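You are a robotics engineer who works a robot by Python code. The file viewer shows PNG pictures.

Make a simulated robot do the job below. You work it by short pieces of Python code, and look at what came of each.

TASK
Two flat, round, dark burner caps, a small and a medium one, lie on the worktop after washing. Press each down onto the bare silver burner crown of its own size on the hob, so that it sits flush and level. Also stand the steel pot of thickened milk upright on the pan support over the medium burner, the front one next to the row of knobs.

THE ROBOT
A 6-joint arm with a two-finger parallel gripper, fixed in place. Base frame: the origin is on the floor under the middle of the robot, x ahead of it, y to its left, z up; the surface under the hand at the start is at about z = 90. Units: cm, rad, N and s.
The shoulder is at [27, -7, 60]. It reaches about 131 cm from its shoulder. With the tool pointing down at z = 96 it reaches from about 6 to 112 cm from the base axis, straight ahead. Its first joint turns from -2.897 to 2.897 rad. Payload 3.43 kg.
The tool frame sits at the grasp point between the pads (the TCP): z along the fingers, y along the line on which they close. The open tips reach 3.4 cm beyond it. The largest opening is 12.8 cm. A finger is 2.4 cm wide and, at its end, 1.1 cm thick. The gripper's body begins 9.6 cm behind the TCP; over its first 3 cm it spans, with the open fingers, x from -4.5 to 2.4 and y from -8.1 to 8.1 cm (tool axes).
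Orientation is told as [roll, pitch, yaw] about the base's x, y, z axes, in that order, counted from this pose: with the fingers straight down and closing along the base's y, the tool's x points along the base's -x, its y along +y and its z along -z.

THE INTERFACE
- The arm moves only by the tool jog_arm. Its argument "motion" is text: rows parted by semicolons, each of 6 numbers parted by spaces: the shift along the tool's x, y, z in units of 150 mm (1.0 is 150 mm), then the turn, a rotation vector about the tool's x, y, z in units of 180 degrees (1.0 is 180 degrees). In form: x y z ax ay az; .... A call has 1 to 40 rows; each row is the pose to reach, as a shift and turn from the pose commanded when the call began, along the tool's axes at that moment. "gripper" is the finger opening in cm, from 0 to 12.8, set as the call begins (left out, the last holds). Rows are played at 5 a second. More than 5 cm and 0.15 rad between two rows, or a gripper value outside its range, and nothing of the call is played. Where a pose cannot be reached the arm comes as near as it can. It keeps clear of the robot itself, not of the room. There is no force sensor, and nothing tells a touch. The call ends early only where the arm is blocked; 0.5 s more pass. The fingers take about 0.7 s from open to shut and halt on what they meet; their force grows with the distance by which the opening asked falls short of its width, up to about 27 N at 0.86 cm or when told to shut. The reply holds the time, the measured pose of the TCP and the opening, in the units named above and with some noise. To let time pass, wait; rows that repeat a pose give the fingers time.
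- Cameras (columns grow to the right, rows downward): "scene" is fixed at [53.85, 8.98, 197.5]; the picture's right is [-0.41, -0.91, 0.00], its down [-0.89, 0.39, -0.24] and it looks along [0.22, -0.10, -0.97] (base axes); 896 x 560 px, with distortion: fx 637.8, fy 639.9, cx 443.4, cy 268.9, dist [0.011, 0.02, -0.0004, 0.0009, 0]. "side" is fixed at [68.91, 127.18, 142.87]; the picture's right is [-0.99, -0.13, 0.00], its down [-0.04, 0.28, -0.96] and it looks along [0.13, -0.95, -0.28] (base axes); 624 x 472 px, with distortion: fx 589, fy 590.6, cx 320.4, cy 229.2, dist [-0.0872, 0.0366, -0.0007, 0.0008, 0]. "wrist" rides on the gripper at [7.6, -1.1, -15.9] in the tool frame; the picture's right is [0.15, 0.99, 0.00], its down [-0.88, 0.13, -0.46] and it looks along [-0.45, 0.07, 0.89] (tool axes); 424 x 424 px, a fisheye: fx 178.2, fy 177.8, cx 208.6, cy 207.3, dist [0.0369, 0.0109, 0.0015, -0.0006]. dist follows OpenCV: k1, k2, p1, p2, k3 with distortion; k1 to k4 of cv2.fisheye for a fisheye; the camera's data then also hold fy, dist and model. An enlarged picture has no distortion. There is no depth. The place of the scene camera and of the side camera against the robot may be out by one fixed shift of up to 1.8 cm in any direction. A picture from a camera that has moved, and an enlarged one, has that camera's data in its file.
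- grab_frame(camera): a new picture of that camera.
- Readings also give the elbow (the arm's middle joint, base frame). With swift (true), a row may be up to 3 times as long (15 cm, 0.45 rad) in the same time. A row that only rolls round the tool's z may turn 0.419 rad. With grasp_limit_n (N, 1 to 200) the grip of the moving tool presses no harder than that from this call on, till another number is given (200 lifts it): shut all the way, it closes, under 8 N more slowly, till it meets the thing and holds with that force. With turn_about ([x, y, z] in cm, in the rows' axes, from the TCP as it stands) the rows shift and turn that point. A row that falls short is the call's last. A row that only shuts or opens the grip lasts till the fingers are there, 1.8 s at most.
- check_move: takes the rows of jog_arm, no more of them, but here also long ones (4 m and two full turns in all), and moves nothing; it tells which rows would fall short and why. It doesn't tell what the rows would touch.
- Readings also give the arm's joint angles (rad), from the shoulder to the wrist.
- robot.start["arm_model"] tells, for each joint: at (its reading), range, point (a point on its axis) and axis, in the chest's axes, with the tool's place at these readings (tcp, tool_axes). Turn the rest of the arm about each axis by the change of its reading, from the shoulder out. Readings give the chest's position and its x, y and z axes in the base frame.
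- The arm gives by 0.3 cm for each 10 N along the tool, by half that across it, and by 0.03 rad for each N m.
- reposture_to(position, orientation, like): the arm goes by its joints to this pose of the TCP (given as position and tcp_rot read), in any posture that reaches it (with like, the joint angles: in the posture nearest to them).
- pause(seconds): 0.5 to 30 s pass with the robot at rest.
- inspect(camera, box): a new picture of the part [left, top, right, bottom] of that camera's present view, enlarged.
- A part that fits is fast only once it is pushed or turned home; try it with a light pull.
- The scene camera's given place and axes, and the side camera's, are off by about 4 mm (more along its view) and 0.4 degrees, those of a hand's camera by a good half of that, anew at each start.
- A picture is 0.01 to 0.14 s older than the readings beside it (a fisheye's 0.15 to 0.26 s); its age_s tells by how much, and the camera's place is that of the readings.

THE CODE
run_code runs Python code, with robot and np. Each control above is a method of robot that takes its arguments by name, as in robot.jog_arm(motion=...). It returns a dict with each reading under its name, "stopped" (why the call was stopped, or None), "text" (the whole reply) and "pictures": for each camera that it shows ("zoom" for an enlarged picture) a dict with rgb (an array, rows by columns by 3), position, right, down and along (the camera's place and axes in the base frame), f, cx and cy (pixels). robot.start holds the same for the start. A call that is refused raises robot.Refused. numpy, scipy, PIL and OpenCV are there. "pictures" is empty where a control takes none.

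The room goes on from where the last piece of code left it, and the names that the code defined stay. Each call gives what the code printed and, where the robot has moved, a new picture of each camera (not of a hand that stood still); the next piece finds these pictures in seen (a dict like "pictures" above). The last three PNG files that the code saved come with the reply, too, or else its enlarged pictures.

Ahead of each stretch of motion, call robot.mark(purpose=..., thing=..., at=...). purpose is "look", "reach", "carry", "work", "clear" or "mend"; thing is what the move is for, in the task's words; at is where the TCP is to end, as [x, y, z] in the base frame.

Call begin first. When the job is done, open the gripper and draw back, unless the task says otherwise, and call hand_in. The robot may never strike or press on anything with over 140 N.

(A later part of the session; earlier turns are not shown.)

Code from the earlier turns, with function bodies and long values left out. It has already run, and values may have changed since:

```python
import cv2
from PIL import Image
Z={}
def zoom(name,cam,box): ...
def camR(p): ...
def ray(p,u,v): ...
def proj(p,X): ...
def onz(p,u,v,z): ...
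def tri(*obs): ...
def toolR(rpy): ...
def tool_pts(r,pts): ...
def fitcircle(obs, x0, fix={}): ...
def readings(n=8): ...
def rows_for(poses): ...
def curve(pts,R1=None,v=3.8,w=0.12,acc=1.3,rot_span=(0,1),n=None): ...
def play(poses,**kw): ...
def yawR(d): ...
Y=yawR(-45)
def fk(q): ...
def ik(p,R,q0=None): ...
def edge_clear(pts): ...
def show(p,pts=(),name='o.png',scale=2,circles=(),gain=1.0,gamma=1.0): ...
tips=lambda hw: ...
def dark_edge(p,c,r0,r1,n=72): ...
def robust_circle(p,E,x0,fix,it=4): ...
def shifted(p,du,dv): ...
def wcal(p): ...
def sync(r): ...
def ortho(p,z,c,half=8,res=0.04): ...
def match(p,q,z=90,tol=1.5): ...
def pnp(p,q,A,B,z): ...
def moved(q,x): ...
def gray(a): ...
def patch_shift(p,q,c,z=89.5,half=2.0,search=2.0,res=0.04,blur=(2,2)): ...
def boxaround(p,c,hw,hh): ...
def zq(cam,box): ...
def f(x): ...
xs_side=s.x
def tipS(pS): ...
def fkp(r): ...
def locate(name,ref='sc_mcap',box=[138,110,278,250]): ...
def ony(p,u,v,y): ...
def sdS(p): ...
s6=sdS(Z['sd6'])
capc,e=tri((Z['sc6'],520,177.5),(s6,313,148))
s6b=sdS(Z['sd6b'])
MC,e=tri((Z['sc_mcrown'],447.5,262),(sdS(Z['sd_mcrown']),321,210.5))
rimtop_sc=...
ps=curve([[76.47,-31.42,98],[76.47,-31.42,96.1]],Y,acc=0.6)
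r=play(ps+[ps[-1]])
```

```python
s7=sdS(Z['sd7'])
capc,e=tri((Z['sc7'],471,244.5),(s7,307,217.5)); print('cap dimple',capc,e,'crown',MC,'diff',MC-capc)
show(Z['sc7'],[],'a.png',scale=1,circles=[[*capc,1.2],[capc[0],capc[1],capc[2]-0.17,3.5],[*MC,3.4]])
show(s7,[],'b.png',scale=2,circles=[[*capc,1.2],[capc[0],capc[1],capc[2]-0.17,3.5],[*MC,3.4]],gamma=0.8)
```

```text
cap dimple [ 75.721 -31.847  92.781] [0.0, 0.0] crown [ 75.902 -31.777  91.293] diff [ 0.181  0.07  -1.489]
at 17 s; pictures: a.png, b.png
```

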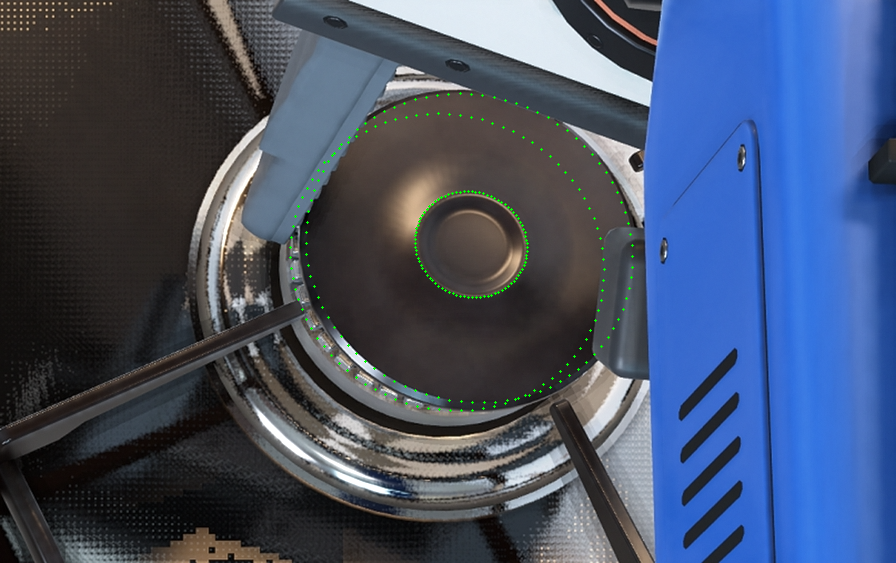

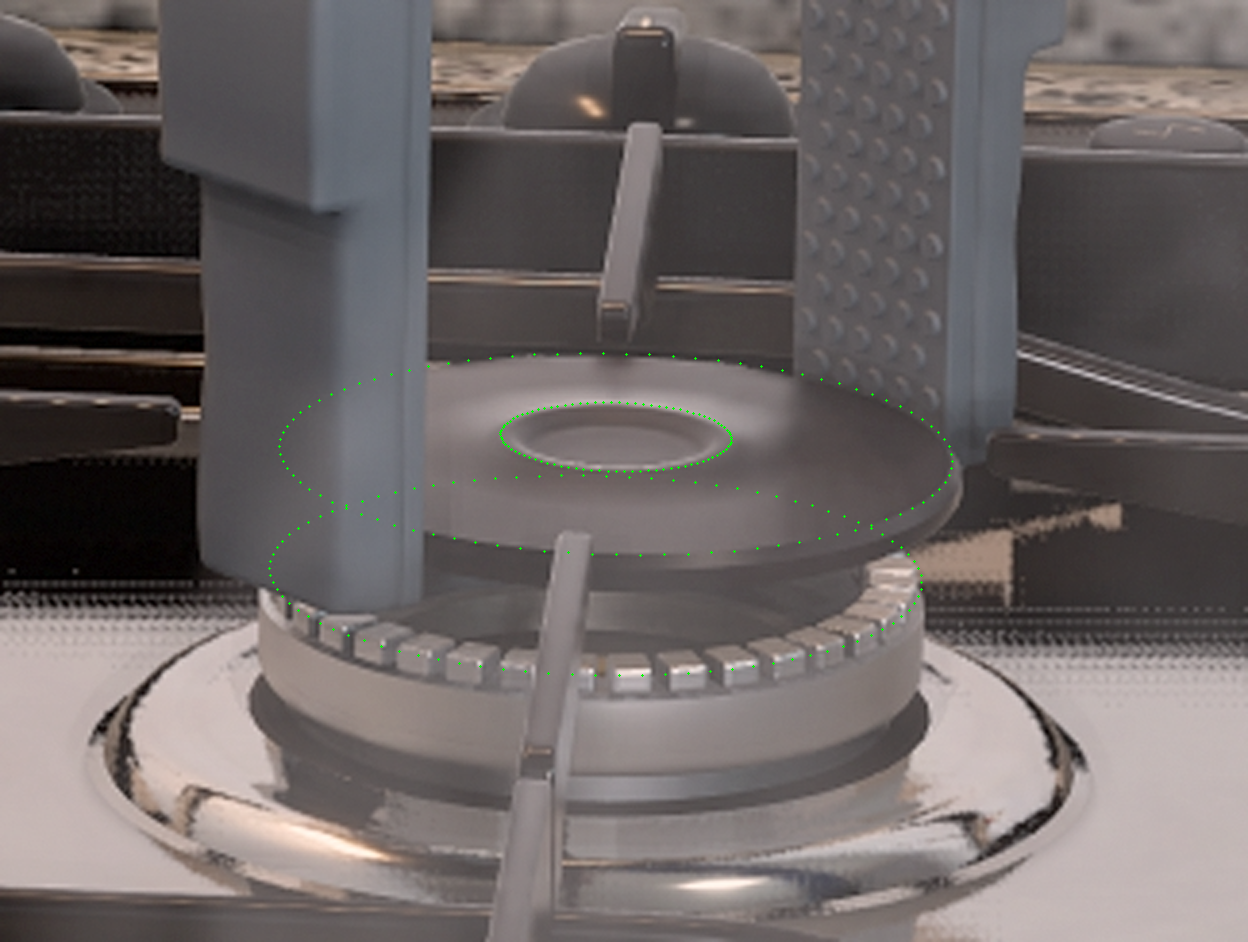

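```python
robot.mark(purpose='carry',thing='medium burner cap',at=[76.65,-31.35,94.9])
ps=[(np.array([76.60,-31.37,96.0]),Y),(np.array([76.66,-31.35,95.8]),Y),(np.array([76.66,-31.35,95.5]),Y),(np.array([76.66,-31.35,95.15]),Y),(np.array([76.66,-31.35,94.9]),Y)]
r=play(ps+[ps[-1]]); H5=r; fkp(r)
zoom('w8','wrist',[148,110,268,230])
zoom('sd8','side',[350,226,396,260])
zoom('sc8','scene',[555,180,655,250])
```

```text
t 18.4 pos [76.62, -31.37, 95.04] rot [-0.004, 0.004, -0.791] w 7.1 stopped None | cmd [ 76.66 -31.35  94.9 ] rows 6 elbow [32.89, -9.6, 117.26]
fk [ 76.451 -31.39   95.377] [-0.003  0.    -0.791] [0.456, 0.033, 0.0, 1.56, -0.003, 1.55, 0.335]
w8 {'position': array([ 70.55, -26.85, 111.04]), 'right': array([ 0.6  ,  0.8  , -0.003]), 'down': array([ 0.714, -0.533,  0.453]), 'along': array([ 0.361, -0.274, -0.891]), 'f': 552.6, 'cx': 214.2, 'cy': 347.6, 'age_s': 0.259, 'rgb': (424, 424, 3)}
sd8 {'position': array([ 68.91, 127.18, 142.87]), 'right': array([-0.991, -0.132,  0.   ]), 'down': array([-0.037,  0.28 , -0.959]), 'along': array([ 0.127, -0.951, -0.282]), 'f': 7964.0, 'cx': -399.9, 'cy': 48.8, 'age_s': 0.116, 'rgb': (471, 624, 3)}
sc8 {'position': array([ 53.85,   8.98, 197.5 ]), 'right': array([-0.406, -0.914,  0.   ]), 'down': array([-0.886,  0.394, -0.242]), 'along': array([ 0.222, -0.099, -0.97 ]), 'f': 5149.6, 'cx': -854.1, 'cy': 714.4, 'age_s': 0.116, 'rgb': (563, 896, 3)}
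at 18 s; pictures: scene, wrist, side, 088_zoom.png, 089_zoom.png, 090_zoom.png
```

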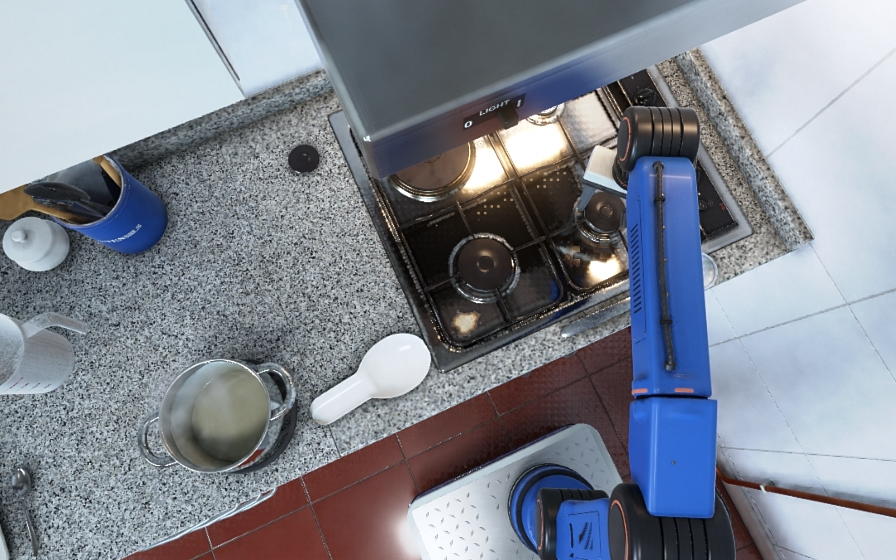

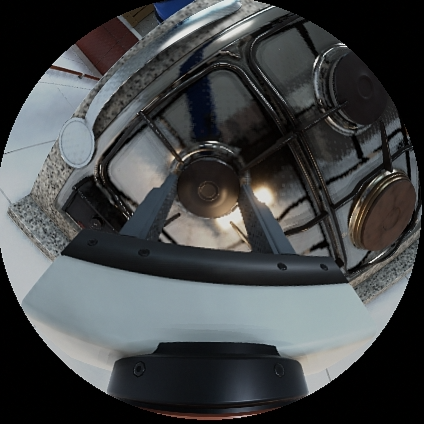

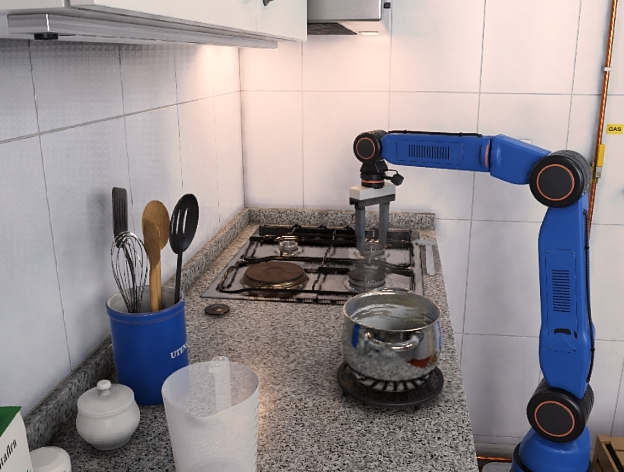

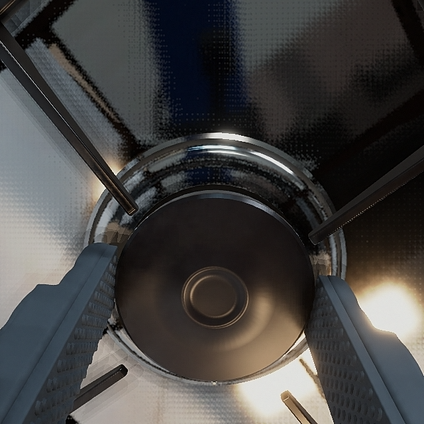

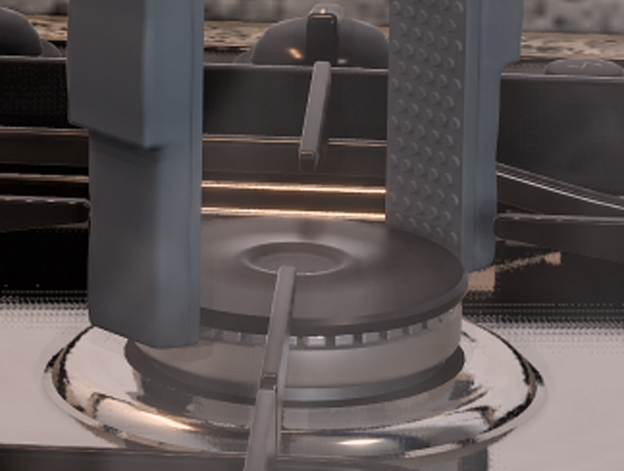

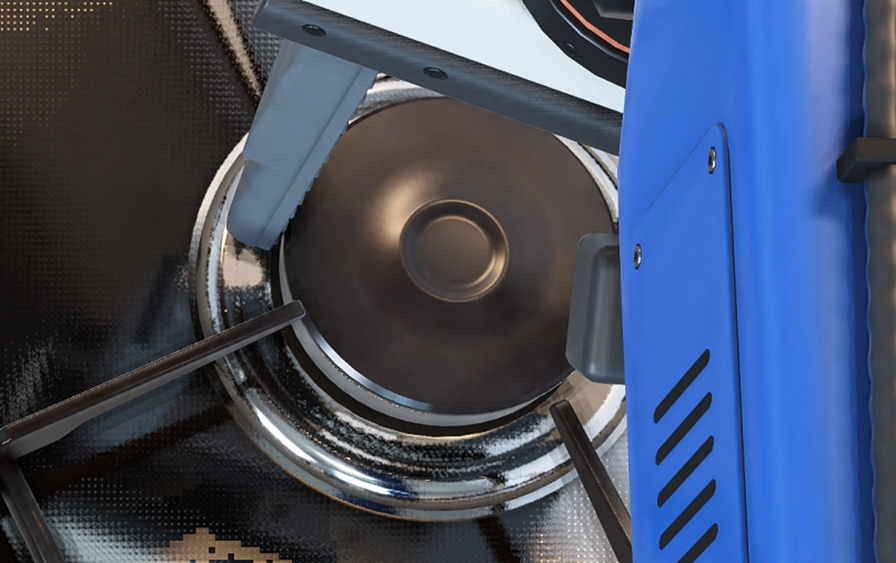

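```python
s8=sdS(Z['sd8'])
capc,e=tri((Z['sc8'],454.5,249.5),(s8,295,258)); print('cap dimple',capc,e,'crown',MC,'diff',MC-capc)
zoom('sdL','side',[342,258,394,297])
show(s8,[],'b.png',scale=2,circles=[[*capc,1.2],[capc[0],capc[1],capc[2]-0.17,3.5],[*MC,3.4]],gamma=0.8)
show(Z['sdL'],[],'a.png',scale=2,gamma=0.8)
```

```text
cap dimple [ 75.95  -31.814  91.895] [0.01, 0.01] crown [ 75.902 -31.777  91.293] diff [-0.048  0.037 -0.602]
sdL {'position': array([ 68.91, 127.18, 142.87]), 'right': array([-0.991, -0.132,  0.   ]), 'down': array([-0.037,  0.28 , -0.959]), 'along': array([ 0.127, -0.951, -0.282]), 'f': 7050.2, 'cx': -258.9, 'cy': -341.9, 'age_s': 0.116, 'rgb': (471, 624, 3)}
at 18 s; pictures: b.png, a.png
```

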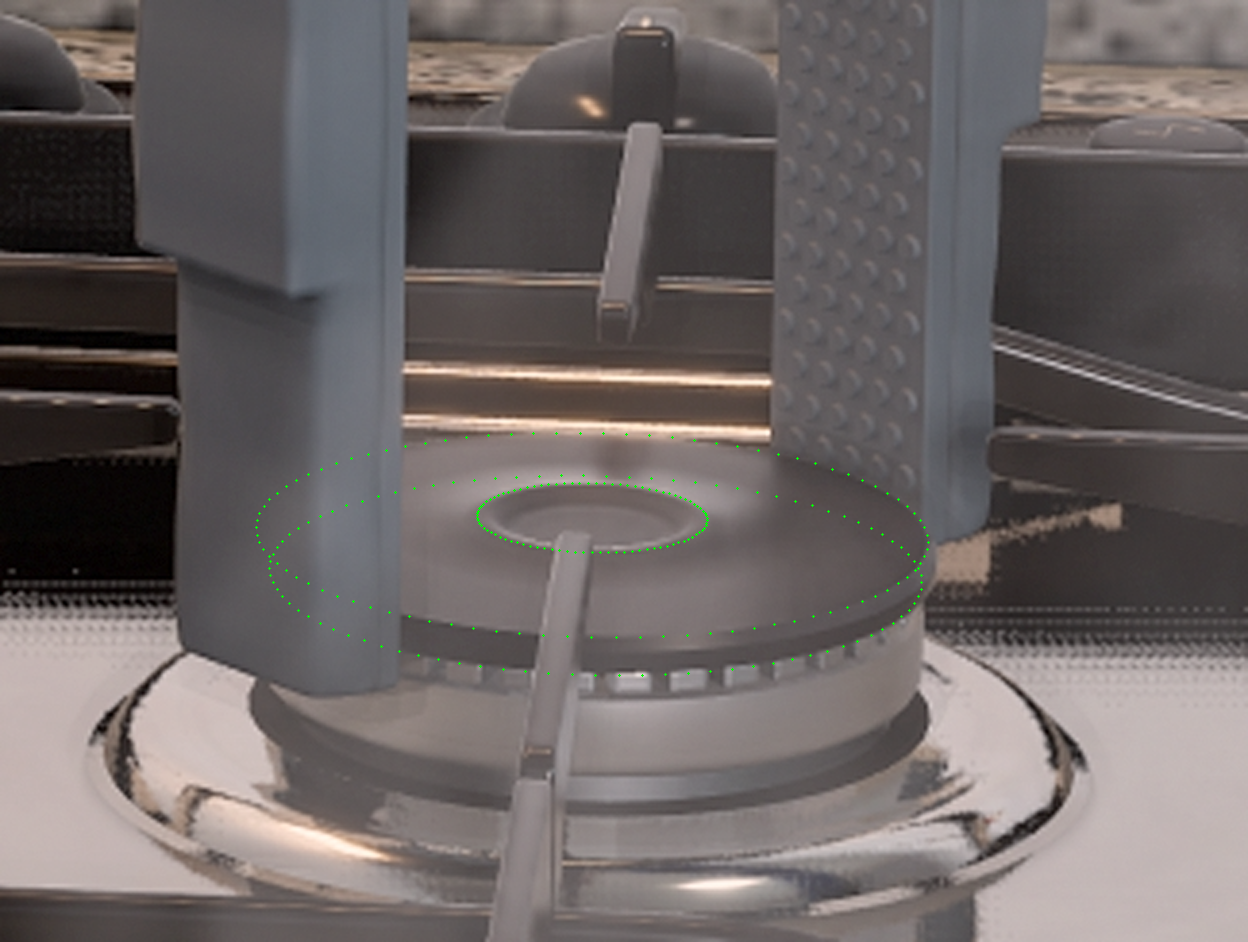

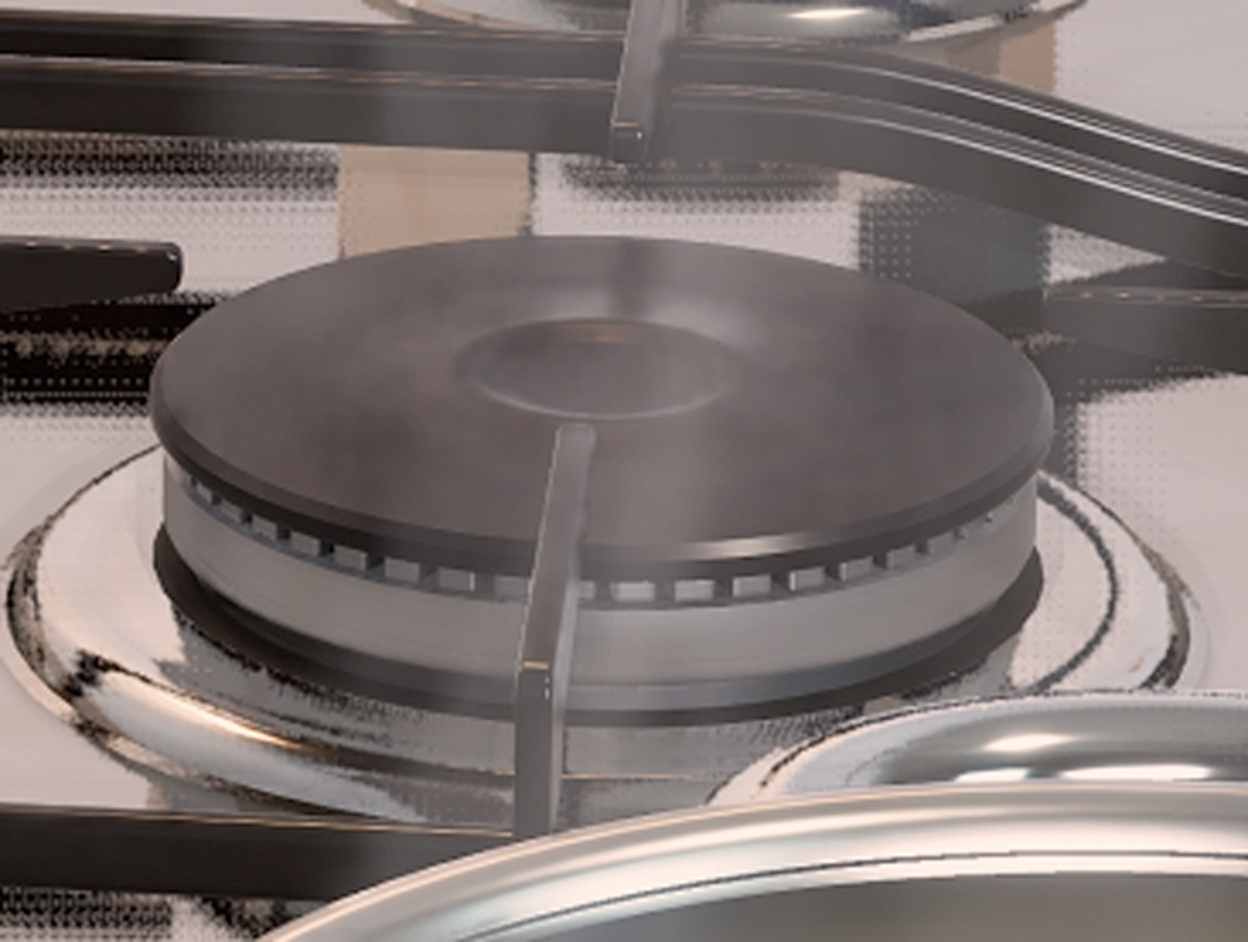

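```python
robot.mark(purpose='work',thing='medium burner cap',at=[76.64,-31.35,94.9])
ps=[(np.array([76.65,-31.34,z]),Y) for z in (94.7,94.45,94.3,94.3)]
r=play(ps); H6=r; fkp(r)
zoom('sd9','side',[350,226,396,260])
zoom('sc9','scene',[555,180,655,250])
Image.fromarray(np.vstack([cv2.resize(Z[k]['rgb'][190:400,60:540],None,fx=2,fy=2,interpolation=cv2.INTER_CUBIC) for k in('sd8','sd9')])).save('a.png')
def imshift(a,b,box,search=25):
    l,t,rr,bb=box; T=gray(a['rgb'])[t:bb,l:rr]; I=gray(b['rgb'])[t-search:bb+search,l-search:rr+search]
    m=cv2.matchTemplate(I,T,cv2.TM_CCOEFF_NORMED); j,i=np.unravel_index(np.argmax(m),m.shape)
    try:
        di=0.5*(m[j,i-1]-m[j,i+1])/(m[j,i-1]-2*m[j,i]+m[j,i+1]); dj=0.5*(m[j-1,i]-m[j+1,i])/(m[j-1,i]-2*m[j,i]+m[j+1,i])
    except IndexError: di=dj=0
    return round(float(i+di-search),2),round(float(j+dj-search),2),round(float(m[j,i]),2)
print('cap side',imshift(Z['sd8'],Z['sd9'],(300,236,370,285)),'finger',imshift(Z['sd8'],Z['sd9'],(60,100,190,170)),'cap scene',imshift(Z['sc8'],Z['sc9'],(395,190,515,310)))
```

```text
t 19.3 pos [76.68, -31.36, 94.97] rot [0.004, 0.001, -0.79] w 7.15 stopped None | cmd [ 76.65 -31.34  94.3 ] rows 4 elbow [32.9, -9.7, 117.24]
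fk [ 76.492 -31.427  95.145] [ 0.004 -0.003 -0.789] [0.459, 0.031, 0.0, 1.567, 0.003, 1.539, 0.33]
sd9 {'position': array([ 68.91, 127.18, 142.87]), 'right': array([-0.991, -0.132,  0.   ]), 'down': array([-0.037,  0.28 , -0.959]), 'along': array([ 0.127, -0.951, -0.282]), 'f': 7964.0, 'cx': -399.9, 'cy': 48.8, 'age_s': 0.116, 'rgb': (471, 624, 3)}
sc9 {'position': array([ 53.85,   8.98, 197.5 ]), 'right': array([-0.406, -0.914,  0.   ]), 'down': array([-0.886,  0.394, -0.242]), 'along': array([ 0.222, -0.099, -0.97 ]), 'f': 5149.6, 'cx': -854.1, 'cy': 714.4, 'age_s': 0.117, 'rgb': (563, 896, 3)}
cap side (0.23, 0.02, 1.0) finger (0.85, 0.29, 0.98) cap scene (0.07, 0.08, 1.0)
at 19 s; pictures: scene, wrist, side, a.png
```

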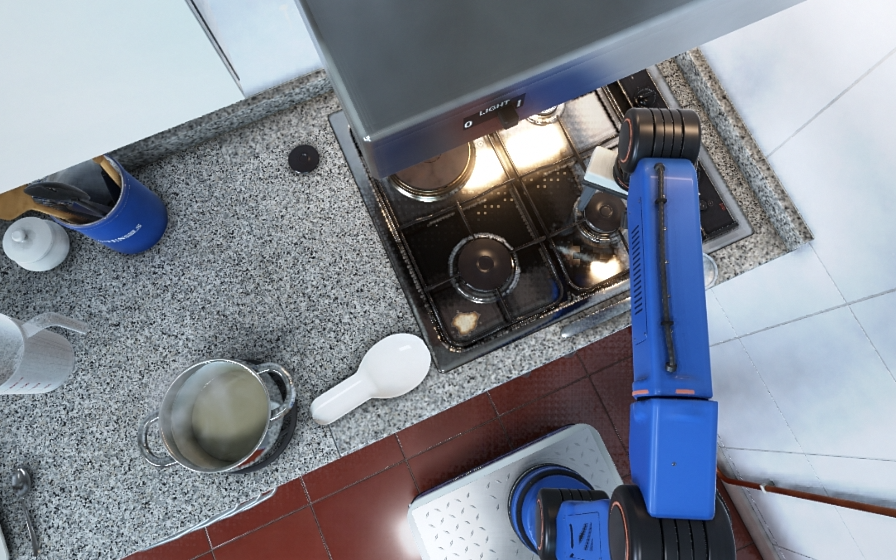

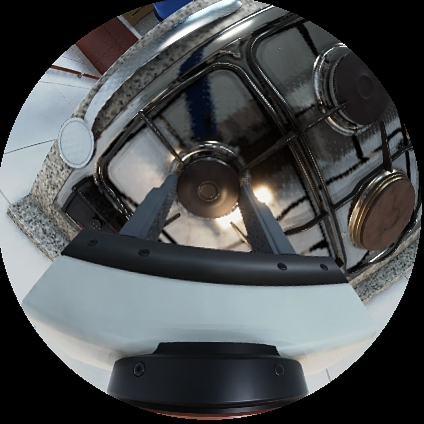

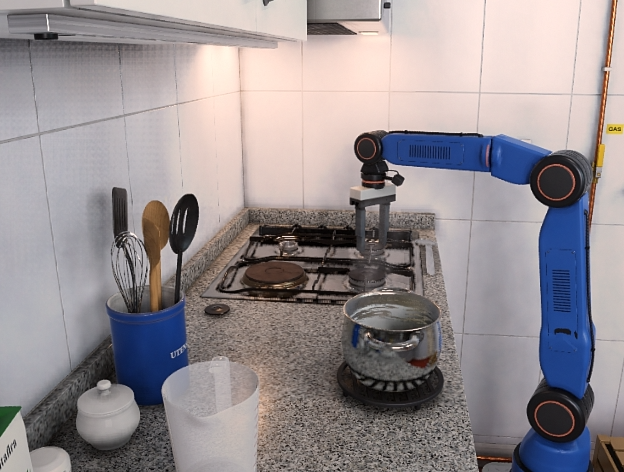

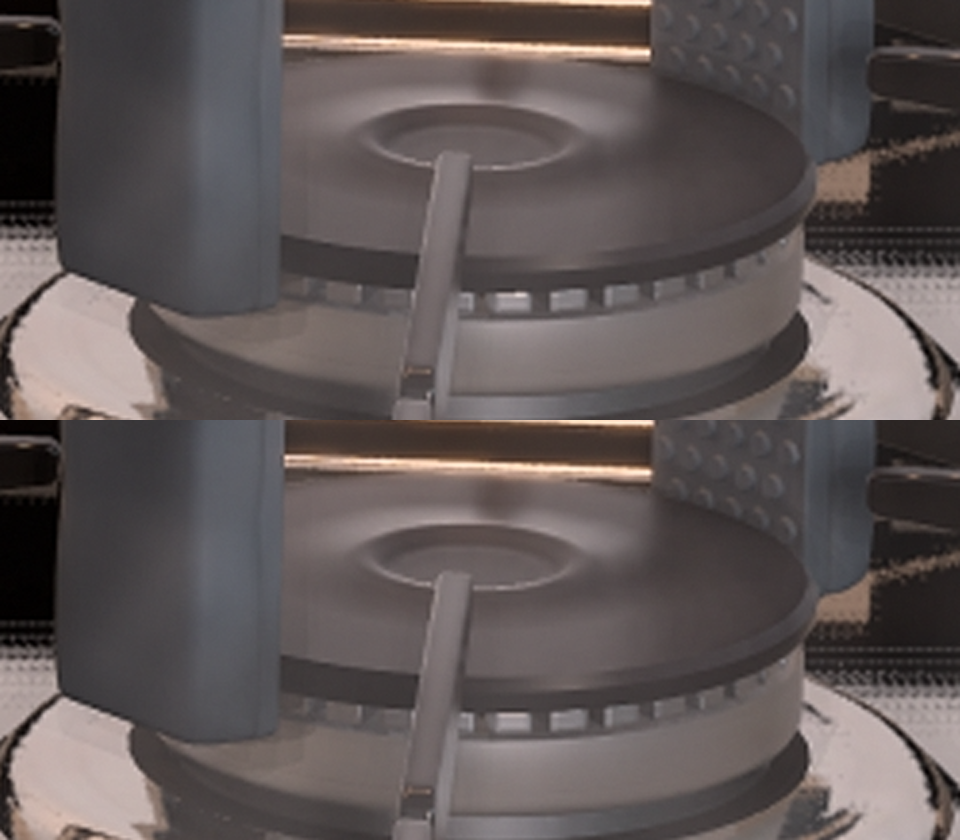

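```python
robot.mark(purpose='work',thing='medium burner cap',at=[76.65,-31.34,95.1])
ps=[(np.array([76.65,-31.34,z]),Y) for z in (94.8,95.25,95.45,95.45)]
r=play(ps); H7=r; fkp(r)
zoom('sd10','side',[350,226,396,260])
zoom('sc10','scene',[555,180,655,250])
Image.fromarray(np.vstack([cv2.resize(Z[k]['rgb'][190:400,60:540],None,fx=2,fy=2,interpolation=cv2.INTER_CUBIC) for k in('sd9','sd10')])).save('a.png')
print('cap side',imshift(Z['sd9'],Z['sd10'],(300,236,370,285)),'finger',imshift(Z['sd9'],Z['sd10'],(60,100,190,170)),'cap scene',imshift(Z['sc9'],Z['sc10'],(395,190,515,310)))
```

```text
t 20.2 pos [76.58, -31.25, 95.05] rot [0.001, 0.004, -0.79] w 7.1 stopped None | cmd [ 76.65 -31.34  95.45] rows 4 elbow [32.9, -9.7, 117.24]
fk [ 76.388 -31.275  95.291] [-0.001  0.001 -0.791] [0.456, 0.031, 0.0, 1.564, 0.0, 1.548, 0.335]
sd10 {'position': array([ 68.91, 127.18, 142.87]), 'right': array([-0.991, -0.132,  0.   ]), 'down': array([-0.037,  0.28 , -0.959]), 'along': array([ 0.127, -0.951, -0.282]), 'f': 7964.0, 'cx': -399.9, 'cy': 48.8, 'age_s': 0.116, 'rgb': (471, 624, 3)}
sc10 {'position': array([ 53.85,   8.98, 197.5 ]), 'right': array([-0.406, -0.914,  0.   ]), 'down': array([-0.886,  0.394, -0.242]), 'along': array([ 0.222, -0.099, -0.97 ]), 'f': 5149.6, 'cx': -854.1, 'cy': 714.4, 'age_s': 0.117, 'rgb': (563, 896, 3)}
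cap side (1.27, -2.35, 0.97) finger (-0.0, 0.15, 0.99) cap scene (-2.07, 1.47, 0.99)
at 20 s; pictures: scene, wrist, side, a.png
```

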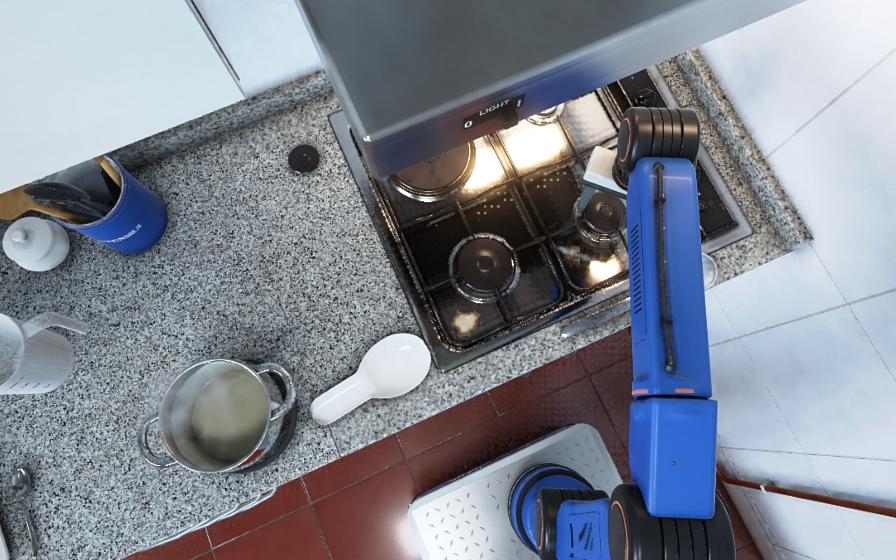

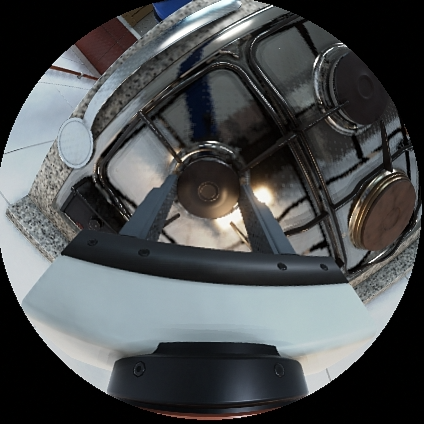

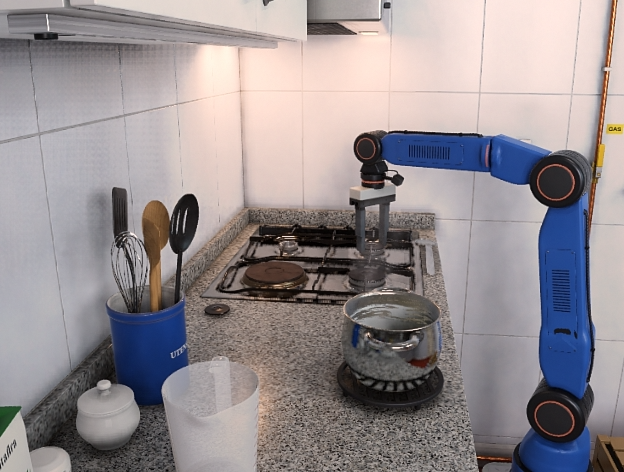

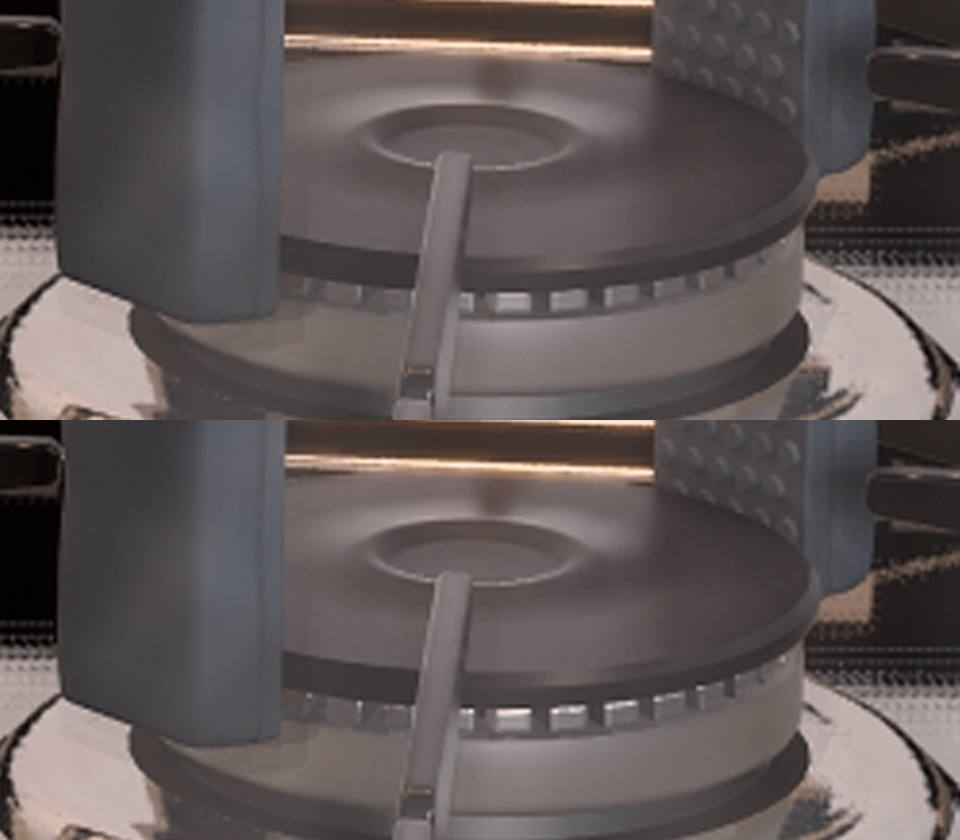

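```python
ps=[(np.array([76.65,-31.34,z]),Y) for z in (95.6,95.72,95.72)]
r=play(ps); H8=r; fkp(r)
zoom('sd11','side',[350,226,396,260])
zoom('sc11','scene',[555,180,655,250])
Image.fromarray(np.vstack([cv2.resize(Z[k]['rgb'][190:400,60:540],None,fx=2,fy=2,interpolation=cv2.INTER_CUBIC) for k in('sd9','sd11')])).save('a.png')
print('cap side',imshift(Z['sd9'],Z['sd11'],(305,236,370,285)),'finger',imshift(Z['sd9'],Z['sd11'],(100,320,190,355)),'cap scene',imshift(Z['sc9'],Z['sc11'],(395,190,515,310)))
```

```text
t 20.9 pos [76.72, -31.41, 95.29] rot [0.001, 0.004, -0.79] w 7.1 stopped None | cmd [ 76.65 -31.34  95.72] rows 3 elbow [32.85, -9.72, 117.02]
fk [ 76.404 -31.283  95.731] [ 0.    -0.001 -0.791] [0.456, 0.031, 0.0, 1.555, 0.0, 1.555, 0.335]
sd11 {'position': array([ 68.91, 127.18, 142.87]), 'right': array([-0.991, -0.132,  0.   ]), 'down': array([-0.037,  0.28 , -0.959]), 'along': array([ 0.127, -0.951, -0.282]), 'f': 7964.0, 'cx': -399.9, 'cy': 48.8, 'age_s': 0.116, 'rgb': (471, 624, 3)}
sc11 {'position': array([ 53.85,   8.98, 197.5 ]), 'right': array([-0.406, -0.914,  0.   ]), 'down': array([-0.886,  0.394, -0.242]), 'along': array([ 0.222, -0.099, -0.97 ]), 'f': 5149.6, 'cx': -854.1, 'cy': 714.4, 'age_s': 0.117, 'rgb': (563, 896, 3)}
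cap side (2.53, -19.05, 0.98) finger (4.95, -13.86, 0.91) cap scene (2.69, -3.33, 0.99)
at 21 s; pictures: scene, wrist, side, a.png
```

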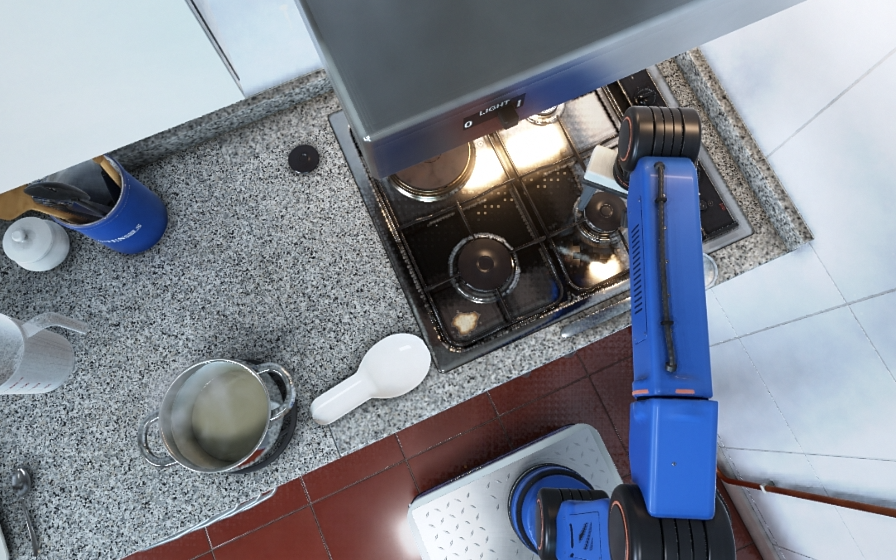

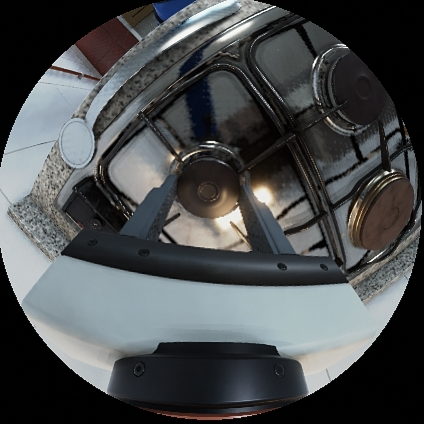

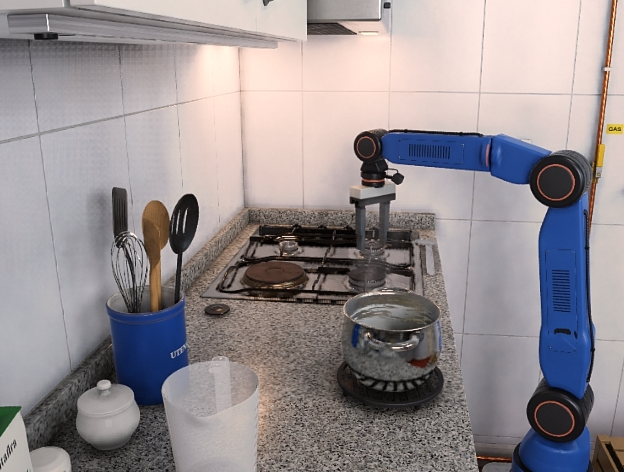

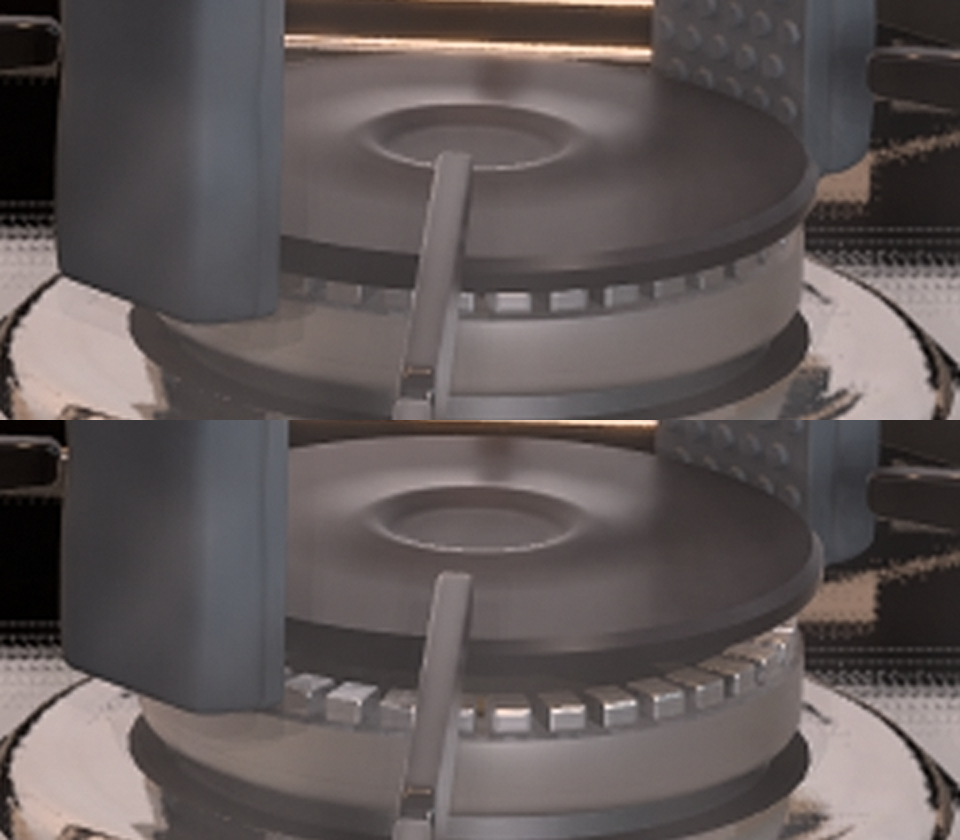

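```python
def capM(sck,sdk):
    a=imshift(Z['sc8'],Z[sck],(400,195,510,305),45); b=imshift(Z['sd8'],Z[sdk],(305,236,370,280),110)
    X,e=tri((Z[sck],454.5+a[0],249.5+a[1]),(sdS(Z[sdk]),295+b[0],258+b[1])); print(sck,a,b,X,e); return X
for k in (7,9,10,11): capM('sc%d'%k,'sd%d'%k)
robot.mark(purpose='mend',thing='medium burner cap',at=[76.65,-31.36,96.8])
ps=[(np.array([76.65,-31.36,z]),Y) for z in (95.85,96.3,96.7,96.85,96.85,96.85)]
r=play(ps,grasp_limit_n=2); H9=r; fkp(r)
def look(k):
    Z['sd%d'%k]=zq('side',[350,226,396,260]); Z['sc%d'%k]=zq('scene',[555,180,655,250]); return capM('sc%d'%k,'sd%d'%k)
look(12)
```

```text
sc7 (17.14, -5.78, 0.99) (10.33, -39.97, 0.95) [ 75.746 -31.879  92.756] [0.01, 0.01]
sc9 (0.07, 0.08, 1.0) (0.23, 0.02, 1.0) [ 75.947 -31.814  91.895] [0.0, 0.0]
sc10 (-2.09, 1.58, 0.99) (1.67, -2.3, 0.98) [ 75.916 -31.724  91.976] [0.0, 0.0]
sc11 (2.8, -3.24, 0.99) (2.73, -19.03, 0.98) [ 75.898 -31.731  92.341] [0.01, 0.01]
t 22.2 pos [76.67, -31.46, 96.57] rot [0.0, 0.007, -0.79] w 7.15 stopped None | cmd [ 76.65 -31.36  96.85] rows 6 elbow [32.97, -9.79, 116.96]
fk [ 76.478 -31.447  96.863] [ 0.001  0.004 -0.791] [0.459, 0.037, 0.0, 1.525, 0.002, 1.583, 0.332]
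sc12 (20.86, -27.91, 0.97) (0.28, -77.47, 0.93) [ 75.978 -31.862  93.574] [0.01, 0.01]
at 22 s; pictures: scene, wrist, side, 106_zoom.png, 107_zoom.png
```

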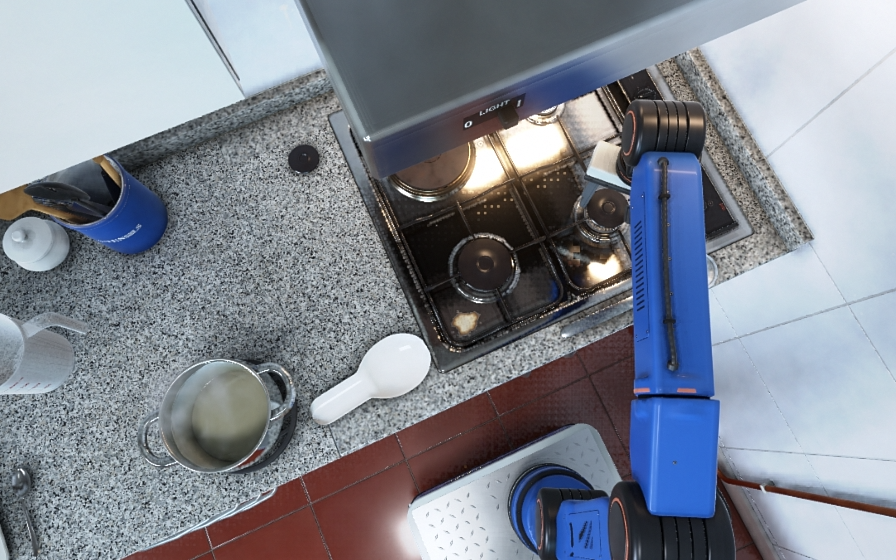

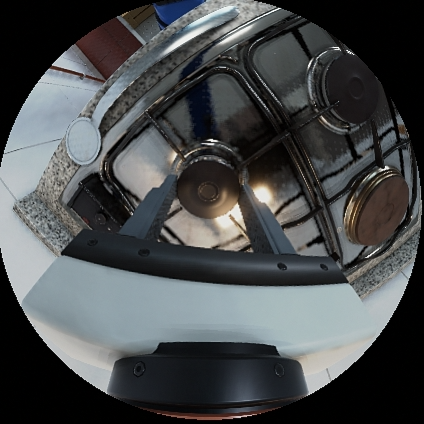

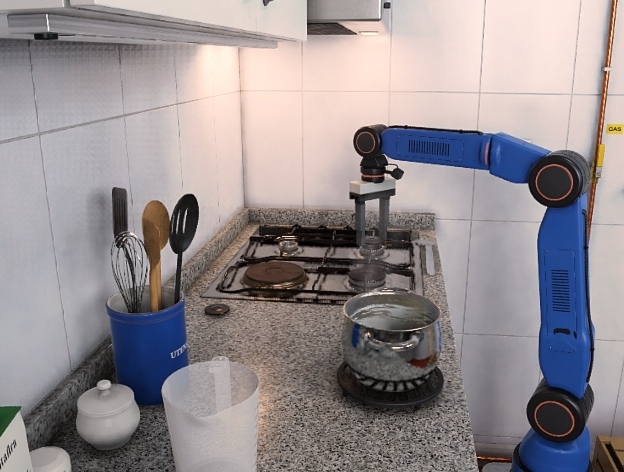

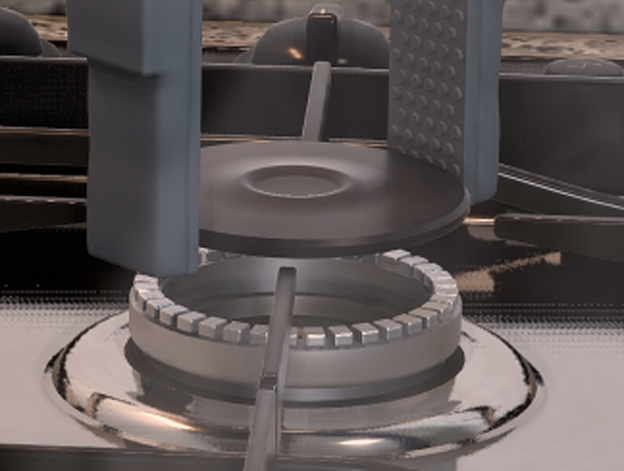

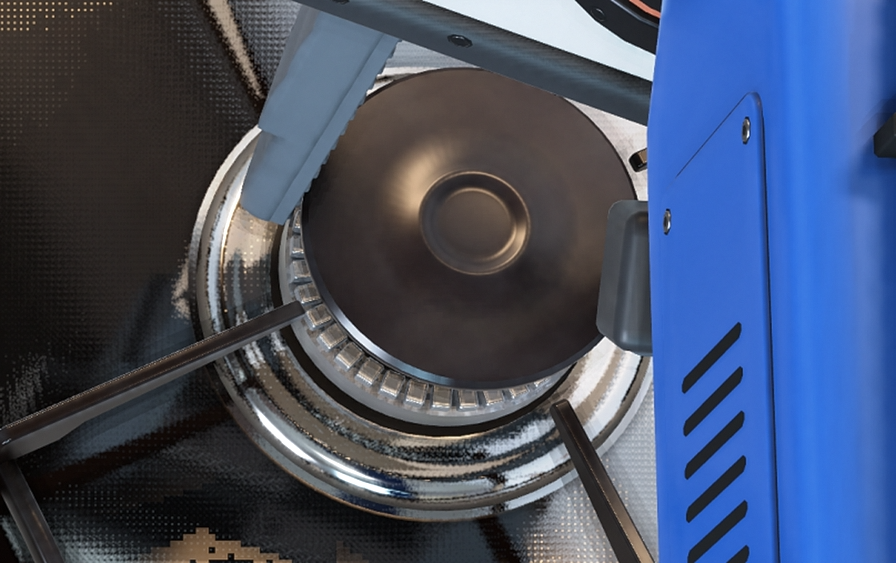

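```python
robot.mark(purpose='work',thing='medium burner cap',at=[76.61,-31.31,94.9])
ps=[(np.array([76.61,-31.31,z]),Y) for z in (96.65,96.25,95.8,95.45,95.29,95.29,95.29)]
r=play(ps,grasp_limit_n=200); H10=r; fkp(r)
look(13)
```

```text
t 23.7 pos [76.61, -31.44, 95.16] rot [-0.002, 0.01, -0.789] w 7.1 stopped None | cmd [ 76.61 -31.31  95.29] rows 7 elbow [32.75, -9.86, 116.99]
fk [ 76.368 -31.209  95.426] [-0.001  0.008 -0.789] [0.456, 0.033, 0.0, 1.559, 0.002, 1.557, 0.333]
sc13 (0.52, 1.28, 0.97) (2.58, -10.31, 0.95) [ 75.882 -31.713  92.152] [0.02, 0.02]
at 24 s; pictures: scene, wrist, side, 110_zoom.png, 111_zoom.png
```

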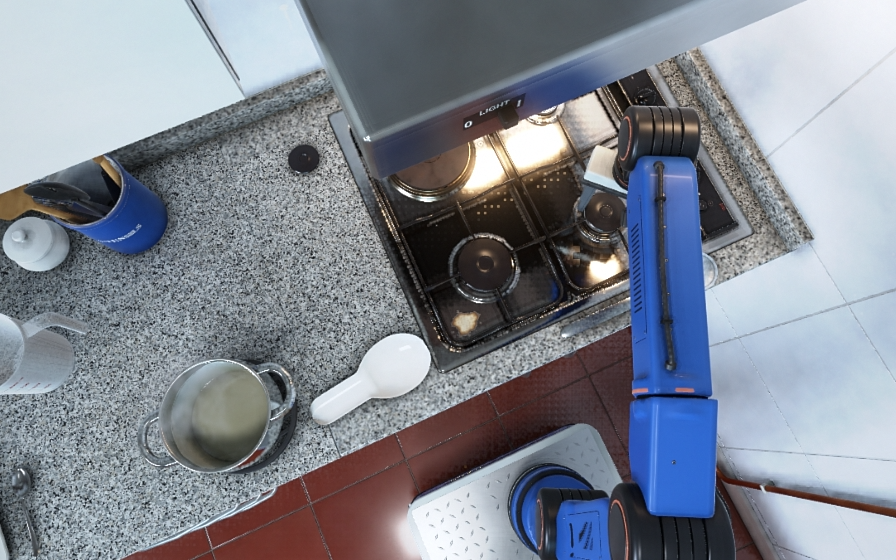

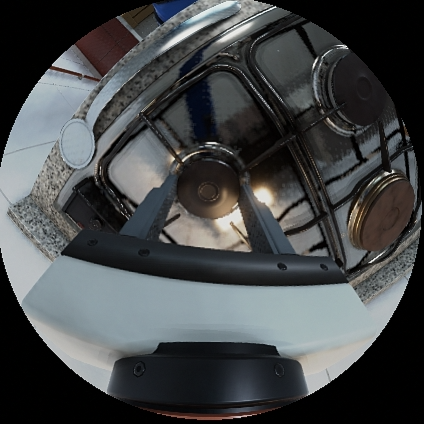

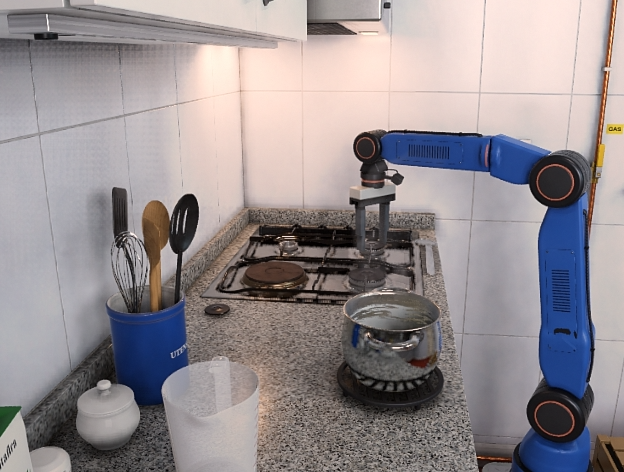

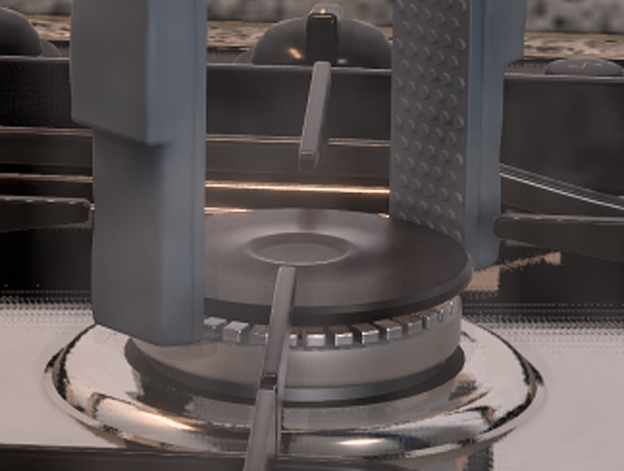

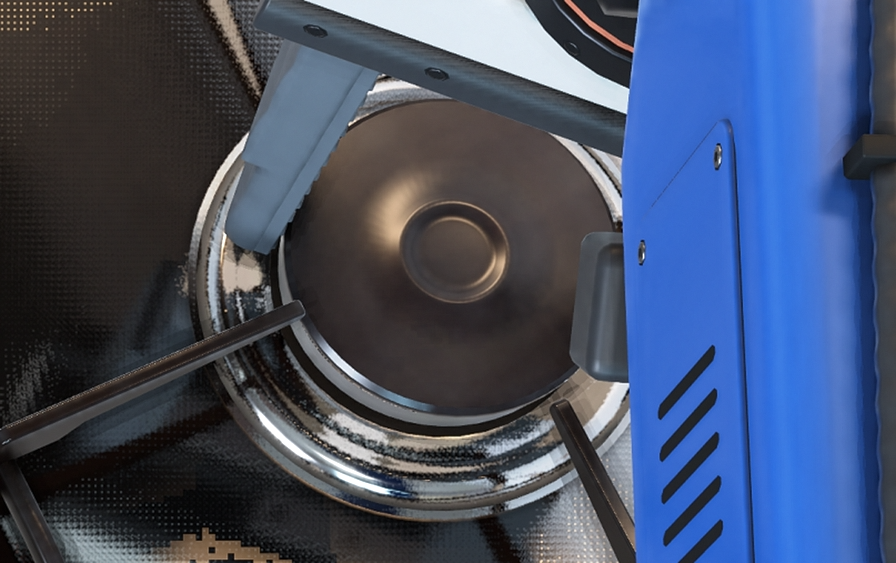

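```python
robot.mark(purpose='work',thing='medium burner cap',at=[76.63,-31.34,94.9])
ps=[(np.array([76.63,-31.34,z]),Y) for z in (95.0,94.6,94.25,94.2,94.2,94.6,95.0,95.05,95.05)]
r=play(ps); H11=r; fkp(r)
look(14)
print('finger',imshift(Z['sd9'],Z['sd14'],(100,320,190,355)))
```

```text
t 25.6 pos [76.63, -31.3, 94.75] rot [-0.002, 0.007, -0.79] w 7.1 stopped None | cmd [ 76.63 -31.34  95.05] rows 9 elbow [32.75, -9.86, 116.99]
fk [ 76.412 -31.286  95.084] [-0.002  0.005 -0.791] [0.456, 0.033, 0.0, 1.566, 0.0, 1.548, 0.335]
sc14 (-1.88, 0.22, 0.87) (-2.67, -7.2, 0.89) [ 75.965 -31.709  92.075] [0.05, 0.05]
finger (0.64, 8.01, 0.95)
at 26 s; pictures: scene, wrist, side, 114_zoom.png, 115_zoom.png
```

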